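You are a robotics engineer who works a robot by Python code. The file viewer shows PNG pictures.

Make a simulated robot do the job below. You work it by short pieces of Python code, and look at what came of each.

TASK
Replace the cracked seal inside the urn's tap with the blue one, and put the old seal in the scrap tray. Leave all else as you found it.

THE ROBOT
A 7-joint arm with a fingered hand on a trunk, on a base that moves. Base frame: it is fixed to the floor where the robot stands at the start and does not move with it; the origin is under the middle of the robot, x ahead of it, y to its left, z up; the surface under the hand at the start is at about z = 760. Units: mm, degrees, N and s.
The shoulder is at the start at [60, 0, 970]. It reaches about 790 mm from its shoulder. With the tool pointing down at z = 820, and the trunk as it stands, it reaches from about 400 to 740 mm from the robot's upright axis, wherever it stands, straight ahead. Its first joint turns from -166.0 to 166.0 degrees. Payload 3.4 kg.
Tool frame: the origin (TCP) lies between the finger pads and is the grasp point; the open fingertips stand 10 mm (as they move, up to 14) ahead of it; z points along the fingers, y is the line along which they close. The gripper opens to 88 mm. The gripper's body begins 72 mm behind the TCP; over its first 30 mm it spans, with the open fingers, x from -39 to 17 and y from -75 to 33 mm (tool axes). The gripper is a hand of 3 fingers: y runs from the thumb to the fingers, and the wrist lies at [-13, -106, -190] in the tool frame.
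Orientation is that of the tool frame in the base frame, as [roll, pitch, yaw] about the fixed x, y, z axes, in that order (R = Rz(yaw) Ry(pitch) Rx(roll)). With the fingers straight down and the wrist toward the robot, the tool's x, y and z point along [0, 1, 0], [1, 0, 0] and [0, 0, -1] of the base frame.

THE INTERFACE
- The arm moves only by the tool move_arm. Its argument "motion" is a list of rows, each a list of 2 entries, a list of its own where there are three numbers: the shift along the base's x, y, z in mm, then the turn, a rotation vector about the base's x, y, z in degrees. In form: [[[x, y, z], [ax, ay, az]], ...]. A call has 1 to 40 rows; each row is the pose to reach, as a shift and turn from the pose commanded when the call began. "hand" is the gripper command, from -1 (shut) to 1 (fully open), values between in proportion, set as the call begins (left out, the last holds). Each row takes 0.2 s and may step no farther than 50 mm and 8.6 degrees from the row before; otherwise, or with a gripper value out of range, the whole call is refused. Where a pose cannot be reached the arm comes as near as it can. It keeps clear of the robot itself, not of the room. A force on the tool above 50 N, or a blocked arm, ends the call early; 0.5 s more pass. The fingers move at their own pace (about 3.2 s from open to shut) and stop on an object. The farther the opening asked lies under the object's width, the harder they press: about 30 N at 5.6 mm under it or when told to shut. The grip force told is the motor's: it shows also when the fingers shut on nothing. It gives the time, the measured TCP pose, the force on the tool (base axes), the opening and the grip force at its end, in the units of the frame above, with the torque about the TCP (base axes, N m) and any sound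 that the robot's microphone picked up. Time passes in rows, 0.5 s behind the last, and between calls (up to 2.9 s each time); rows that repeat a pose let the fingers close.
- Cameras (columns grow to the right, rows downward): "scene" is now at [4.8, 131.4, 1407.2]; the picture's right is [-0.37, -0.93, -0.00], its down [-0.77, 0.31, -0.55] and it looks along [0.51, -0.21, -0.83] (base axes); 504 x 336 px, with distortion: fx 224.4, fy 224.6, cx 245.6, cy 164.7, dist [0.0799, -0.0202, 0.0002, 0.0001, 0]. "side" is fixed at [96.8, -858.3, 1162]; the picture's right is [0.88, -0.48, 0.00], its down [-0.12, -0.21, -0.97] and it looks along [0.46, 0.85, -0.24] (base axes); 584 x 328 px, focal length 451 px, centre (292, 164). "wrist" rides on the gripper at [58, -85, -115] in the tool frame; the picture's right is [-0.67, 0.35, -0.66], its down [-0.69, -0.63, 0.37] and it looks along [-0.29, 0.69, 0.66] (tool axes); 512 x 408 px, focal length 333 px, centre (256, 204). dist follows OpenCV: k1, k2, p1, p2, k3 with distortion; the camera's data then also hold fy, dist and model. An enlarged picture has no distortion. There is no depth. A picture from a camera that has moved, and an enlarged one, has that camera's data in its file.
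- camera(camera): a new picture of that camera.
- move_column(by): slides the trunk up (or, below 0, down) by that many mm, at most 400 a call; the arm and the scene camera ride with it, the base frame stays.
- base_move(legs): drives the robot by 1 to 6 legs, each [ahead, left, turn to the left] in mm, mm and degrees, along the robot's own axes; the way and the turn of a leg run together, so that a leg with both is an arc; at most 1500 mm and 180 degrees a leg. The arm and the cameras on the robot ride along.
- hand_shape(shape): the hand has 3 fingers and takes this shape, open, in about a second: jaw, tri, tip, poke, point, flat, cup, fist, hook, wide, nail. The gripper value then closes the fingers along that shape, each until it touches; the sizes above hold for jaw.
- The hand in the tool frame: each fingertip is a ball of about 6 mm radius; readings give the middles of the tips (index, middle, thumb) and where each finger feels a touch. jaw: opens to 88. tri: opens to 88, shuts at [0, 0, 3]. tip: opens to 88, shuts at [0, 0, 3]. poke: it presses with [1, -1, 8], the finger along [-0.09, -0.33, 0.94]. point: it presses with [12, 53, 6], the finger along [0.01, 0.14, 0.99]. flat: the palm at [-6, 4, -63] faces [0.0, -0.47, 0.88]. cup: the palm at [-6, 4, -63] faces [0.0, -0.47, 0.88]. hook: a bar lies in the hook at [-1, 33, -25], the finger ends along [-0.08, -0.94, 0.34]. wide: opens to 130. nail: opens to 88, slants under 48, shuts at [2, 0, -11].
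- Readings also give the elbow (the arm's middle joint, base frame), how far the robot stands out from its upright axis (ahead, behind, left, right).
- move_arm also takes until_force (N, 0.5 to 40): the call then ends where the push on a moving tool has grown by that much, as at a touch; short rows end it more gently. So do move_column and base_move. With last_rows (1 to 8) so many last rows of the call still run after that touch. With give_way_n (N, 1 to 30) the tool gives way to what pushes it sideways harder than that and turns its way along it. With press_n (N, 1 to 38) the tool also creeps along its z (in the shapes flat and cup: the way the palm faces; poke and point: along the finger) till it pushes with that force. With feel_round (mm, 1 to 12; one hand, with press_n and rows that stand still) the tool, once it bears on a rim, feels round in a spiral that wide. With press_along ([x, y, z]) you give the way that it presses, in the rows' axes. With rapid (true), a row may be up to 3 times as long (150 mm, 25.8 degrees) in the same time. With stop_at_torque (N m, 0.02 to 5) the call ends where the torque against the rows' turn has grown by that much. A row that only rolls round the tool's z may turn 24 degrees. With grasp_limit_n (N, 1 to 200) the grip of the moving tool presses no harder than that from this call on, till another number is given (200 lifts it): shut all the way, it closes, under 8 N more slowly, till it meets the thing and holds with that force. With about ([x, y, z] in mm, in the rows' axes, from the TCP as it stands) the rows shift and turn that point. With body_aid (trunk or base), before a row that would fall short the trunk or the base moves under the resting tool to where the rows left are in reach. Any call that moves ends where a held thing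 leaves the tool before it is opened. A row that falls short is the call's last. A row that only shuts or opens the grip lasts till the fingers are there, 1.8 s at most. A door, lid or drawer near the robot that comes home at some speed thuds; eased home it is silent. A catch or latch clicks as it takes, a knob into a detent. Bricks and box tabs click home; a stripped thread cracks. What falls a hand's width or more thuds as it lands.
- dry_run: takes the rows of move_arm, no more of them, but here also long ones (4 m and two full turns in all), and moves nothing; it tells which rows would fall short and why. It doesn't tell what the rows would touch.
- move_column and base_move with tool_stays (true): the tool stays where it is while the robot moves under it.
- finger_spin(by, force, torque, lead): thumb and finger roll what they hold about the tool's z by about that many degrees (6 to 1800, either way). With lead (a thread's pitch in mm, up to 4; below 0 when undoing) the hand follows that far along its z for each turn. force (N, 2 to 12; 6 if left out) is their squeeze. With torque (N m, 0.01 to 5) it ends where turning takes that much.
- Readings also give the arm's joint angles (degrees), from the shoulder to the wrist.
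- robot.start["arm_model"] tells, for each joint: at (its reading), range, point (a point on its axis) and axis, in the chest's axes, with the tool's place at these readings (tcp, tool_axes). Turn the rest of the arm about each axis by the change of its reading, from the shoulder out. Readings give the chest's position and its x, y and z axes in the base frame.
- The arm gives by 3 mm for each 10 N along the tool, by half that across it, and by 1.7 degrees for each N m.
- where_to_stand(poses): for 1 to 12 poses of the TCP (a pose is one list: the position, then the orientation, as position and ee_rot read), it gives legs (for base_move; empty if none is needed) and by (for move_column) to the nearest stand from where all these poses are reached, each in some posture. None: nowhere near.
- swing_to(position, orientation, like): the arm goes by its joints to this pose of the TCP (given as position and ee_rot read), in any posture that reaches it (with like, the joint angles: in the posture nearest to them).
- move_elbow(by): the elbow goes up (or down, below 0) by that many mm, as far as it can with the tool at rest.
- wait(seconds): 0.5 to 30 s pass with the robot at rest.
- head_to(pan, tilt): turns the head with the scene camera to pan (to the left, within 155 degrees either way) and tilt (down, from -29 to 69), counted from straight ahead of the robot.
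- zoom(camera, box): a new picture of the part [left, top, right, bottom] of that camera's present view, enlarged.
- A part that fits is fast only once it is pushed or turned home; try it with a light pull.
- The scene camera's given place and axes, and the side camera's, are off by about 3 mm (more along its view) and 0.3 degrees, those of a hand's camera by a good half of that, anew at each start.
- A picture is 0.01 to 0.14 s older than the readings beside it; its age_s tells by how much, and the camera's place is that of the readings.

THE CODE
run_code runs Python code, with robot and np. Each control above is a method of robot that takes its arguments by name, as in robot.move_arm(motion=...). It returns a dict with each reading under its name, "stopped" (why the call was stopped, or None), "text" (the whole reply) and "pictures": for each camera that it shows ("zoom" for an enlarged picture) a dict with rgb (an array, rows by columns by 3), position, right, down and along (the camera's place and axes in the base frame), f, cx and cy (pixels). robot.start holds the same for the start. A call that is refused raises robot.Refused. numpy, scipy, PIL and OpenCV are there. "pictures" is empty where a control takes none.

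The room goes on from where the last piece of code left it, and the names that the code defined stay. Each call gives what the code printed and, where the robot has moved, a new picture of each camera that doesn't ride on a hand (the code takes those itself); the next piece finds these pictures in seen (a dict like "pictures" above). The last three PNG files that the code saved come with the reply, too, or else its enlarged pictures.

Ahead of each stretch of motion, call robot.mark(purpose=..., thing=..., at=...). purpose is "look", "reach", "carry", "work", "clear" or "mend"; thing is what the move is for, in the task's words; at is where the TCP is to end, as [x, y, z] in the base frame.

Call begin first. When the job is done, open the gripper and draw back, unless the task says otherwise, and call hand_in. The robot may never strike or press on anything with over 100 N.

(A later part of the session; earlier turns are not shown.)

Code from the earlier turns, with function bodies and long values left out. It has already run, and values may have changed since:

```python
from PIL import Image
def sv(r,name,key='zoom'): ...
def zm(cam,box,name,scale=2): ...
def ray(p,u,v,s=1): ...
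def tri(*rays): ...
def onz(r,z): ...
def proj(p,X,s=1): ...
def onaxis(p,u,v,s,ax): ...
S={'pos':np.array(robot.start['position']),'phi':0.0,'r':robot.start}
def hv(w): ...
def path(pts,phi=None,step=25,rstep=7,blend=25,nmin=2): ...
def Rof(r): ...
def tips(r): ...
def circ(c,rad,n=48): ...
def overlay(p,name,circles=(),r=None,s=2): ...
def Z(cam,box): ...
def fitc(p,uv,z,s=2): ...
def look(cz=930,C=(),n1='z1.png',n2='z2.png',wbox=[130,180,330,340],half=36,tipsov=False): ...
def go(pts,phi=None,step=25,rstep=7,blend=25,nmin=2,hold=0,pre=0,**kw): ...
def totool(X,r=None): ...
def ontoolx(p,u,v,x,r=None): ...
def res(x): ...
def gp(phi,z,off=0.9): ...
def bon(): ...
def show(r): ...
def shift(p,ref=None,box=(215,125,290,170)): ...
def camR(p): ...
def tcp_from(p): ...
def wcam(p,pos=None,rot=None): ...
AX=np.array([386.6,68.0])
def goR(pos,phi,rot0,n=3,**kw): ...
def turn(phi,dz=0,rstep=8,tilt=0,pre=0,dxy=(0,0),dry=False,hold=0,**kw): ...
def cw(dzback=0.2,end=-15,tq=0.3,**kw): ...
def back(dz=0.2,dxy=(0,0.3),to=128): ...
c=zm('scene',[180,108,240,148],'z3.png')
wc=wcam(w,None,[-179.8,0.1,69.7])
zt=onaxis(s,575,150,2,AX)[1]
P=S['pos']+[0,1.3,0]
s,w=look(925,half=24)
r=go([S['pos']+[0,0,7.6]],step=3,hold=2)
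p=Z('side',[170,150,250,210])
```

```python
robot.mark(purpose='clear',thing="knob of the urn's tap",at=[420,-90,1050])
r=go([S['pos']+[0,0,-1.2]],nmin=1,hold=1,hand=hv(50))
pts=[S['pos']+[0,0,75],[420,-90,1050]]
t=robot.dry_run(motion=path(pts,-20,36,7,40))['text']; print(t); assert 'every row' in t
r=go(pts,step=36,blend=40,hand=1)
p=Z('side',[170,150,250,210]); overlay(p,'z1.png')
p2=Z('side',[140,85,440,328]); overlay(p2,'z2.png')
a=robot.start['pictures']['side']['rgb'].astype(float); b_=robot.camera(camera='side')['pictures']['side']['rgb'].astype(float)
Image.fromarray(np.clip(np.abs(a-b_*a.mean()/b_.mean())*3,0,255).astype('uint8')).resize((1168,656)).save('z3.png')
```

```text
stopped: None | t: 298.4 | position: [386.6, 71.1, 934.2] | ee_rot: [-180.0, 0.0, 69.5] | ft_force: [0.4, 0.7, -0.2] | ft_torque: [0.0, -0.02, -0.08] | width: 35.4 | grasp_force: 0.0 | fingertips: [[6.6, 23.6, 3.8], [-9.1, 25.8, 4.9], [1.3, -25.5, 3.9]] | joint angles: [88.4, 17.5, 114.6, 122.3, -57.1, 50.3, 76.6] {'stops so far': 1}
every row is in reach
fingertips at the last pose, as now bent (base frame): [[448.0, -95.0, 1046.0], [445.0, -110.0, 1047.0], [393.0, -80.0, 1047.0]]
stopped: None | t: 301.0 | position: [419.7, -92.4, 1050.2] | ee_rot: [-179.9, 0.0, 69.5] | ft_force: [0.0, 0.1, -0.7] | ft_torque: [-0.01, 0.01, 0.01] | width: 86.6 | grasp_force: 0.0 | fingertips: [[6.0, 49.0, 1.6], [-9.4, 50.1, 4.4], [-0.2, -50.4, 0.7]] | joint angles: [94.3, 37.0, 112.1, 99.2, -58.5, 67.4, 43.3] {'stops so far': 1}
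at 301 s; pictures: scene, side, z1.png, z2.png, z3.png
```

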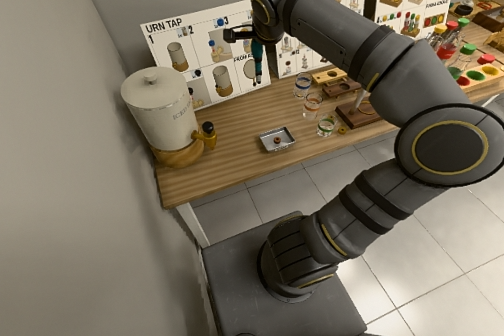

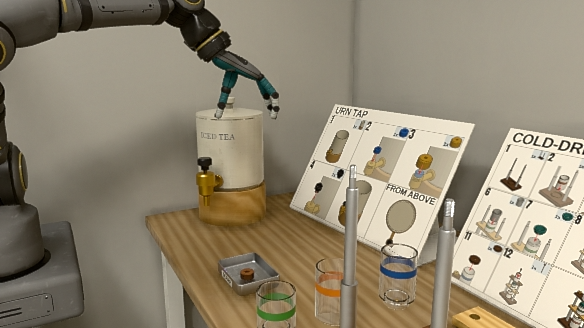

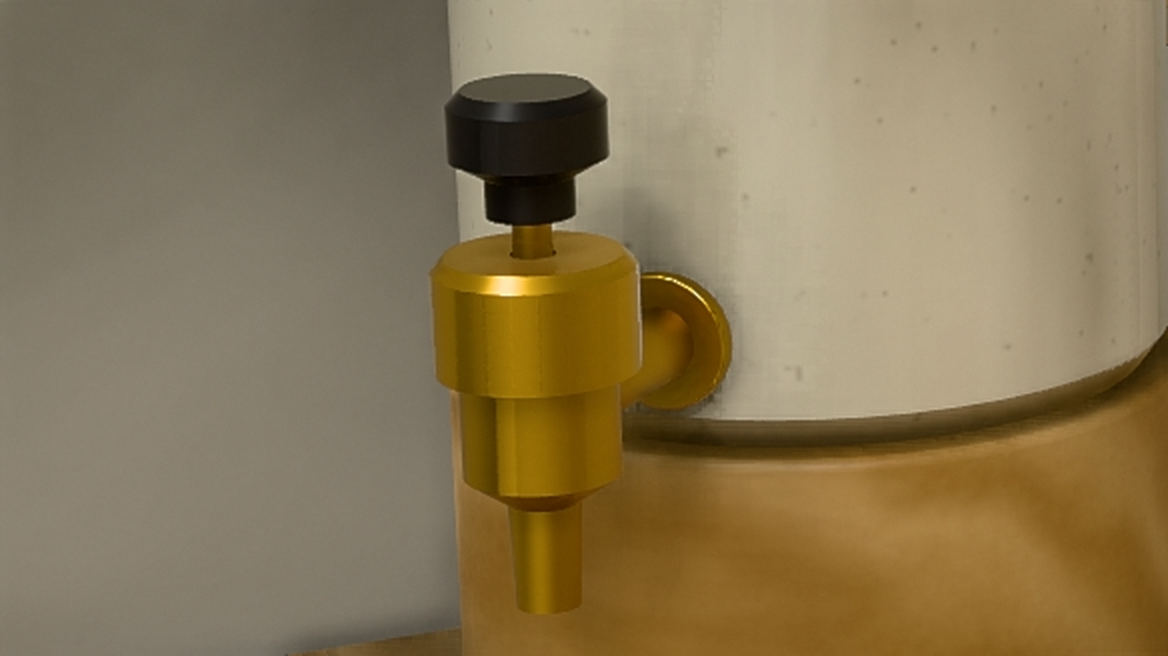

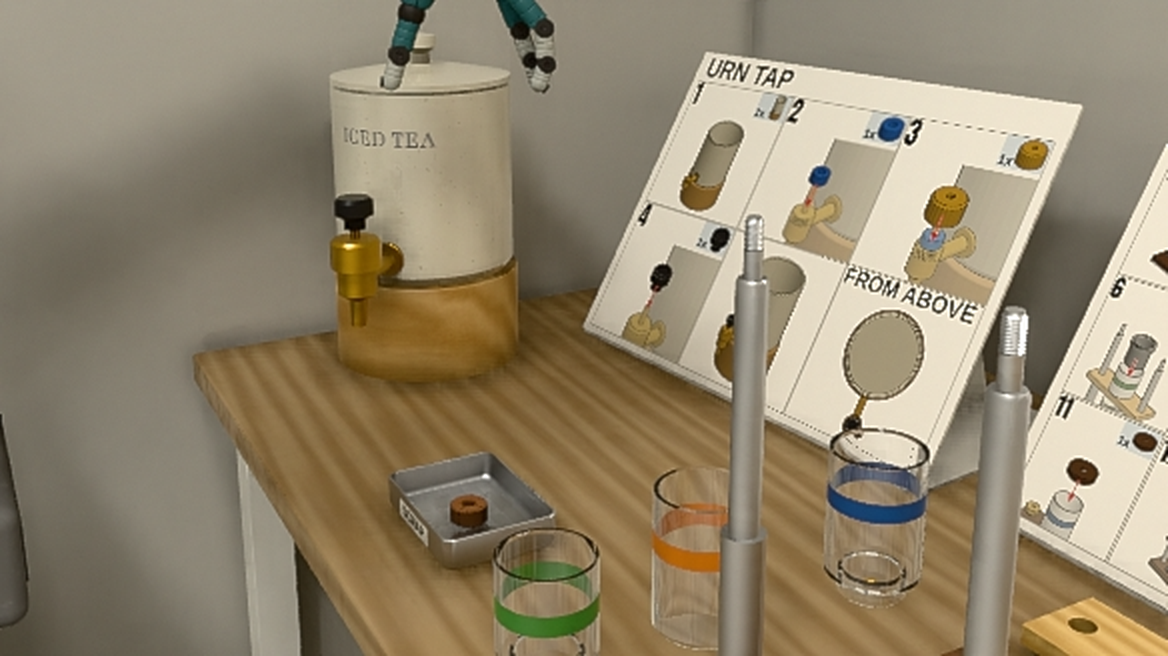

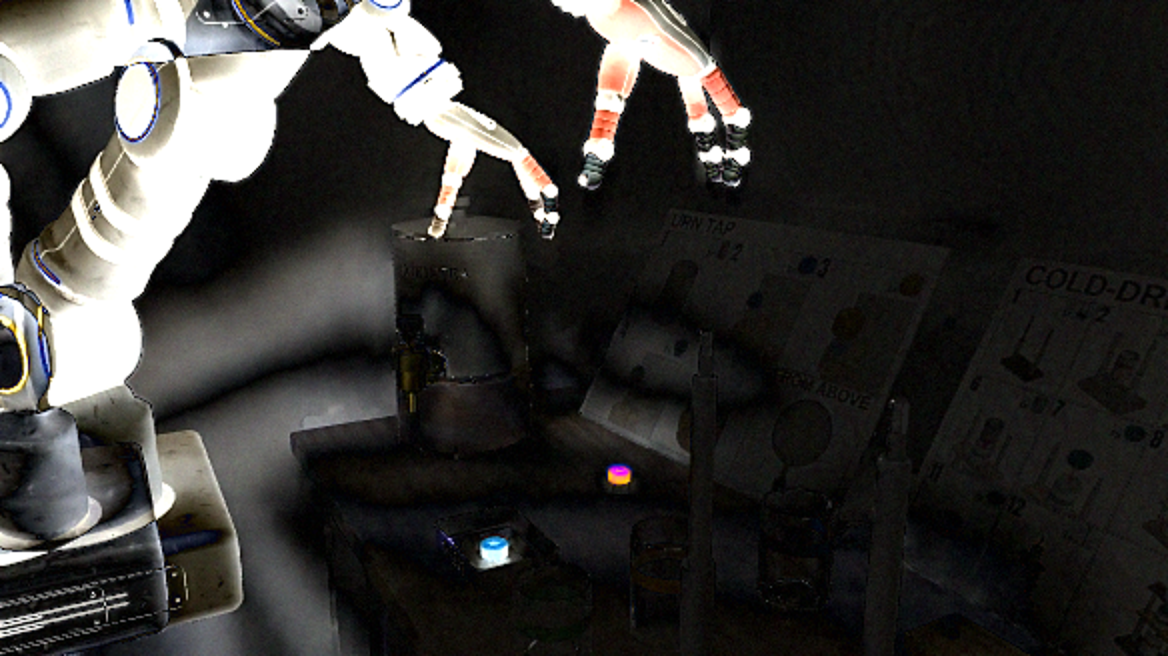

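Request:
hand_in()

```text
Handed in.
```

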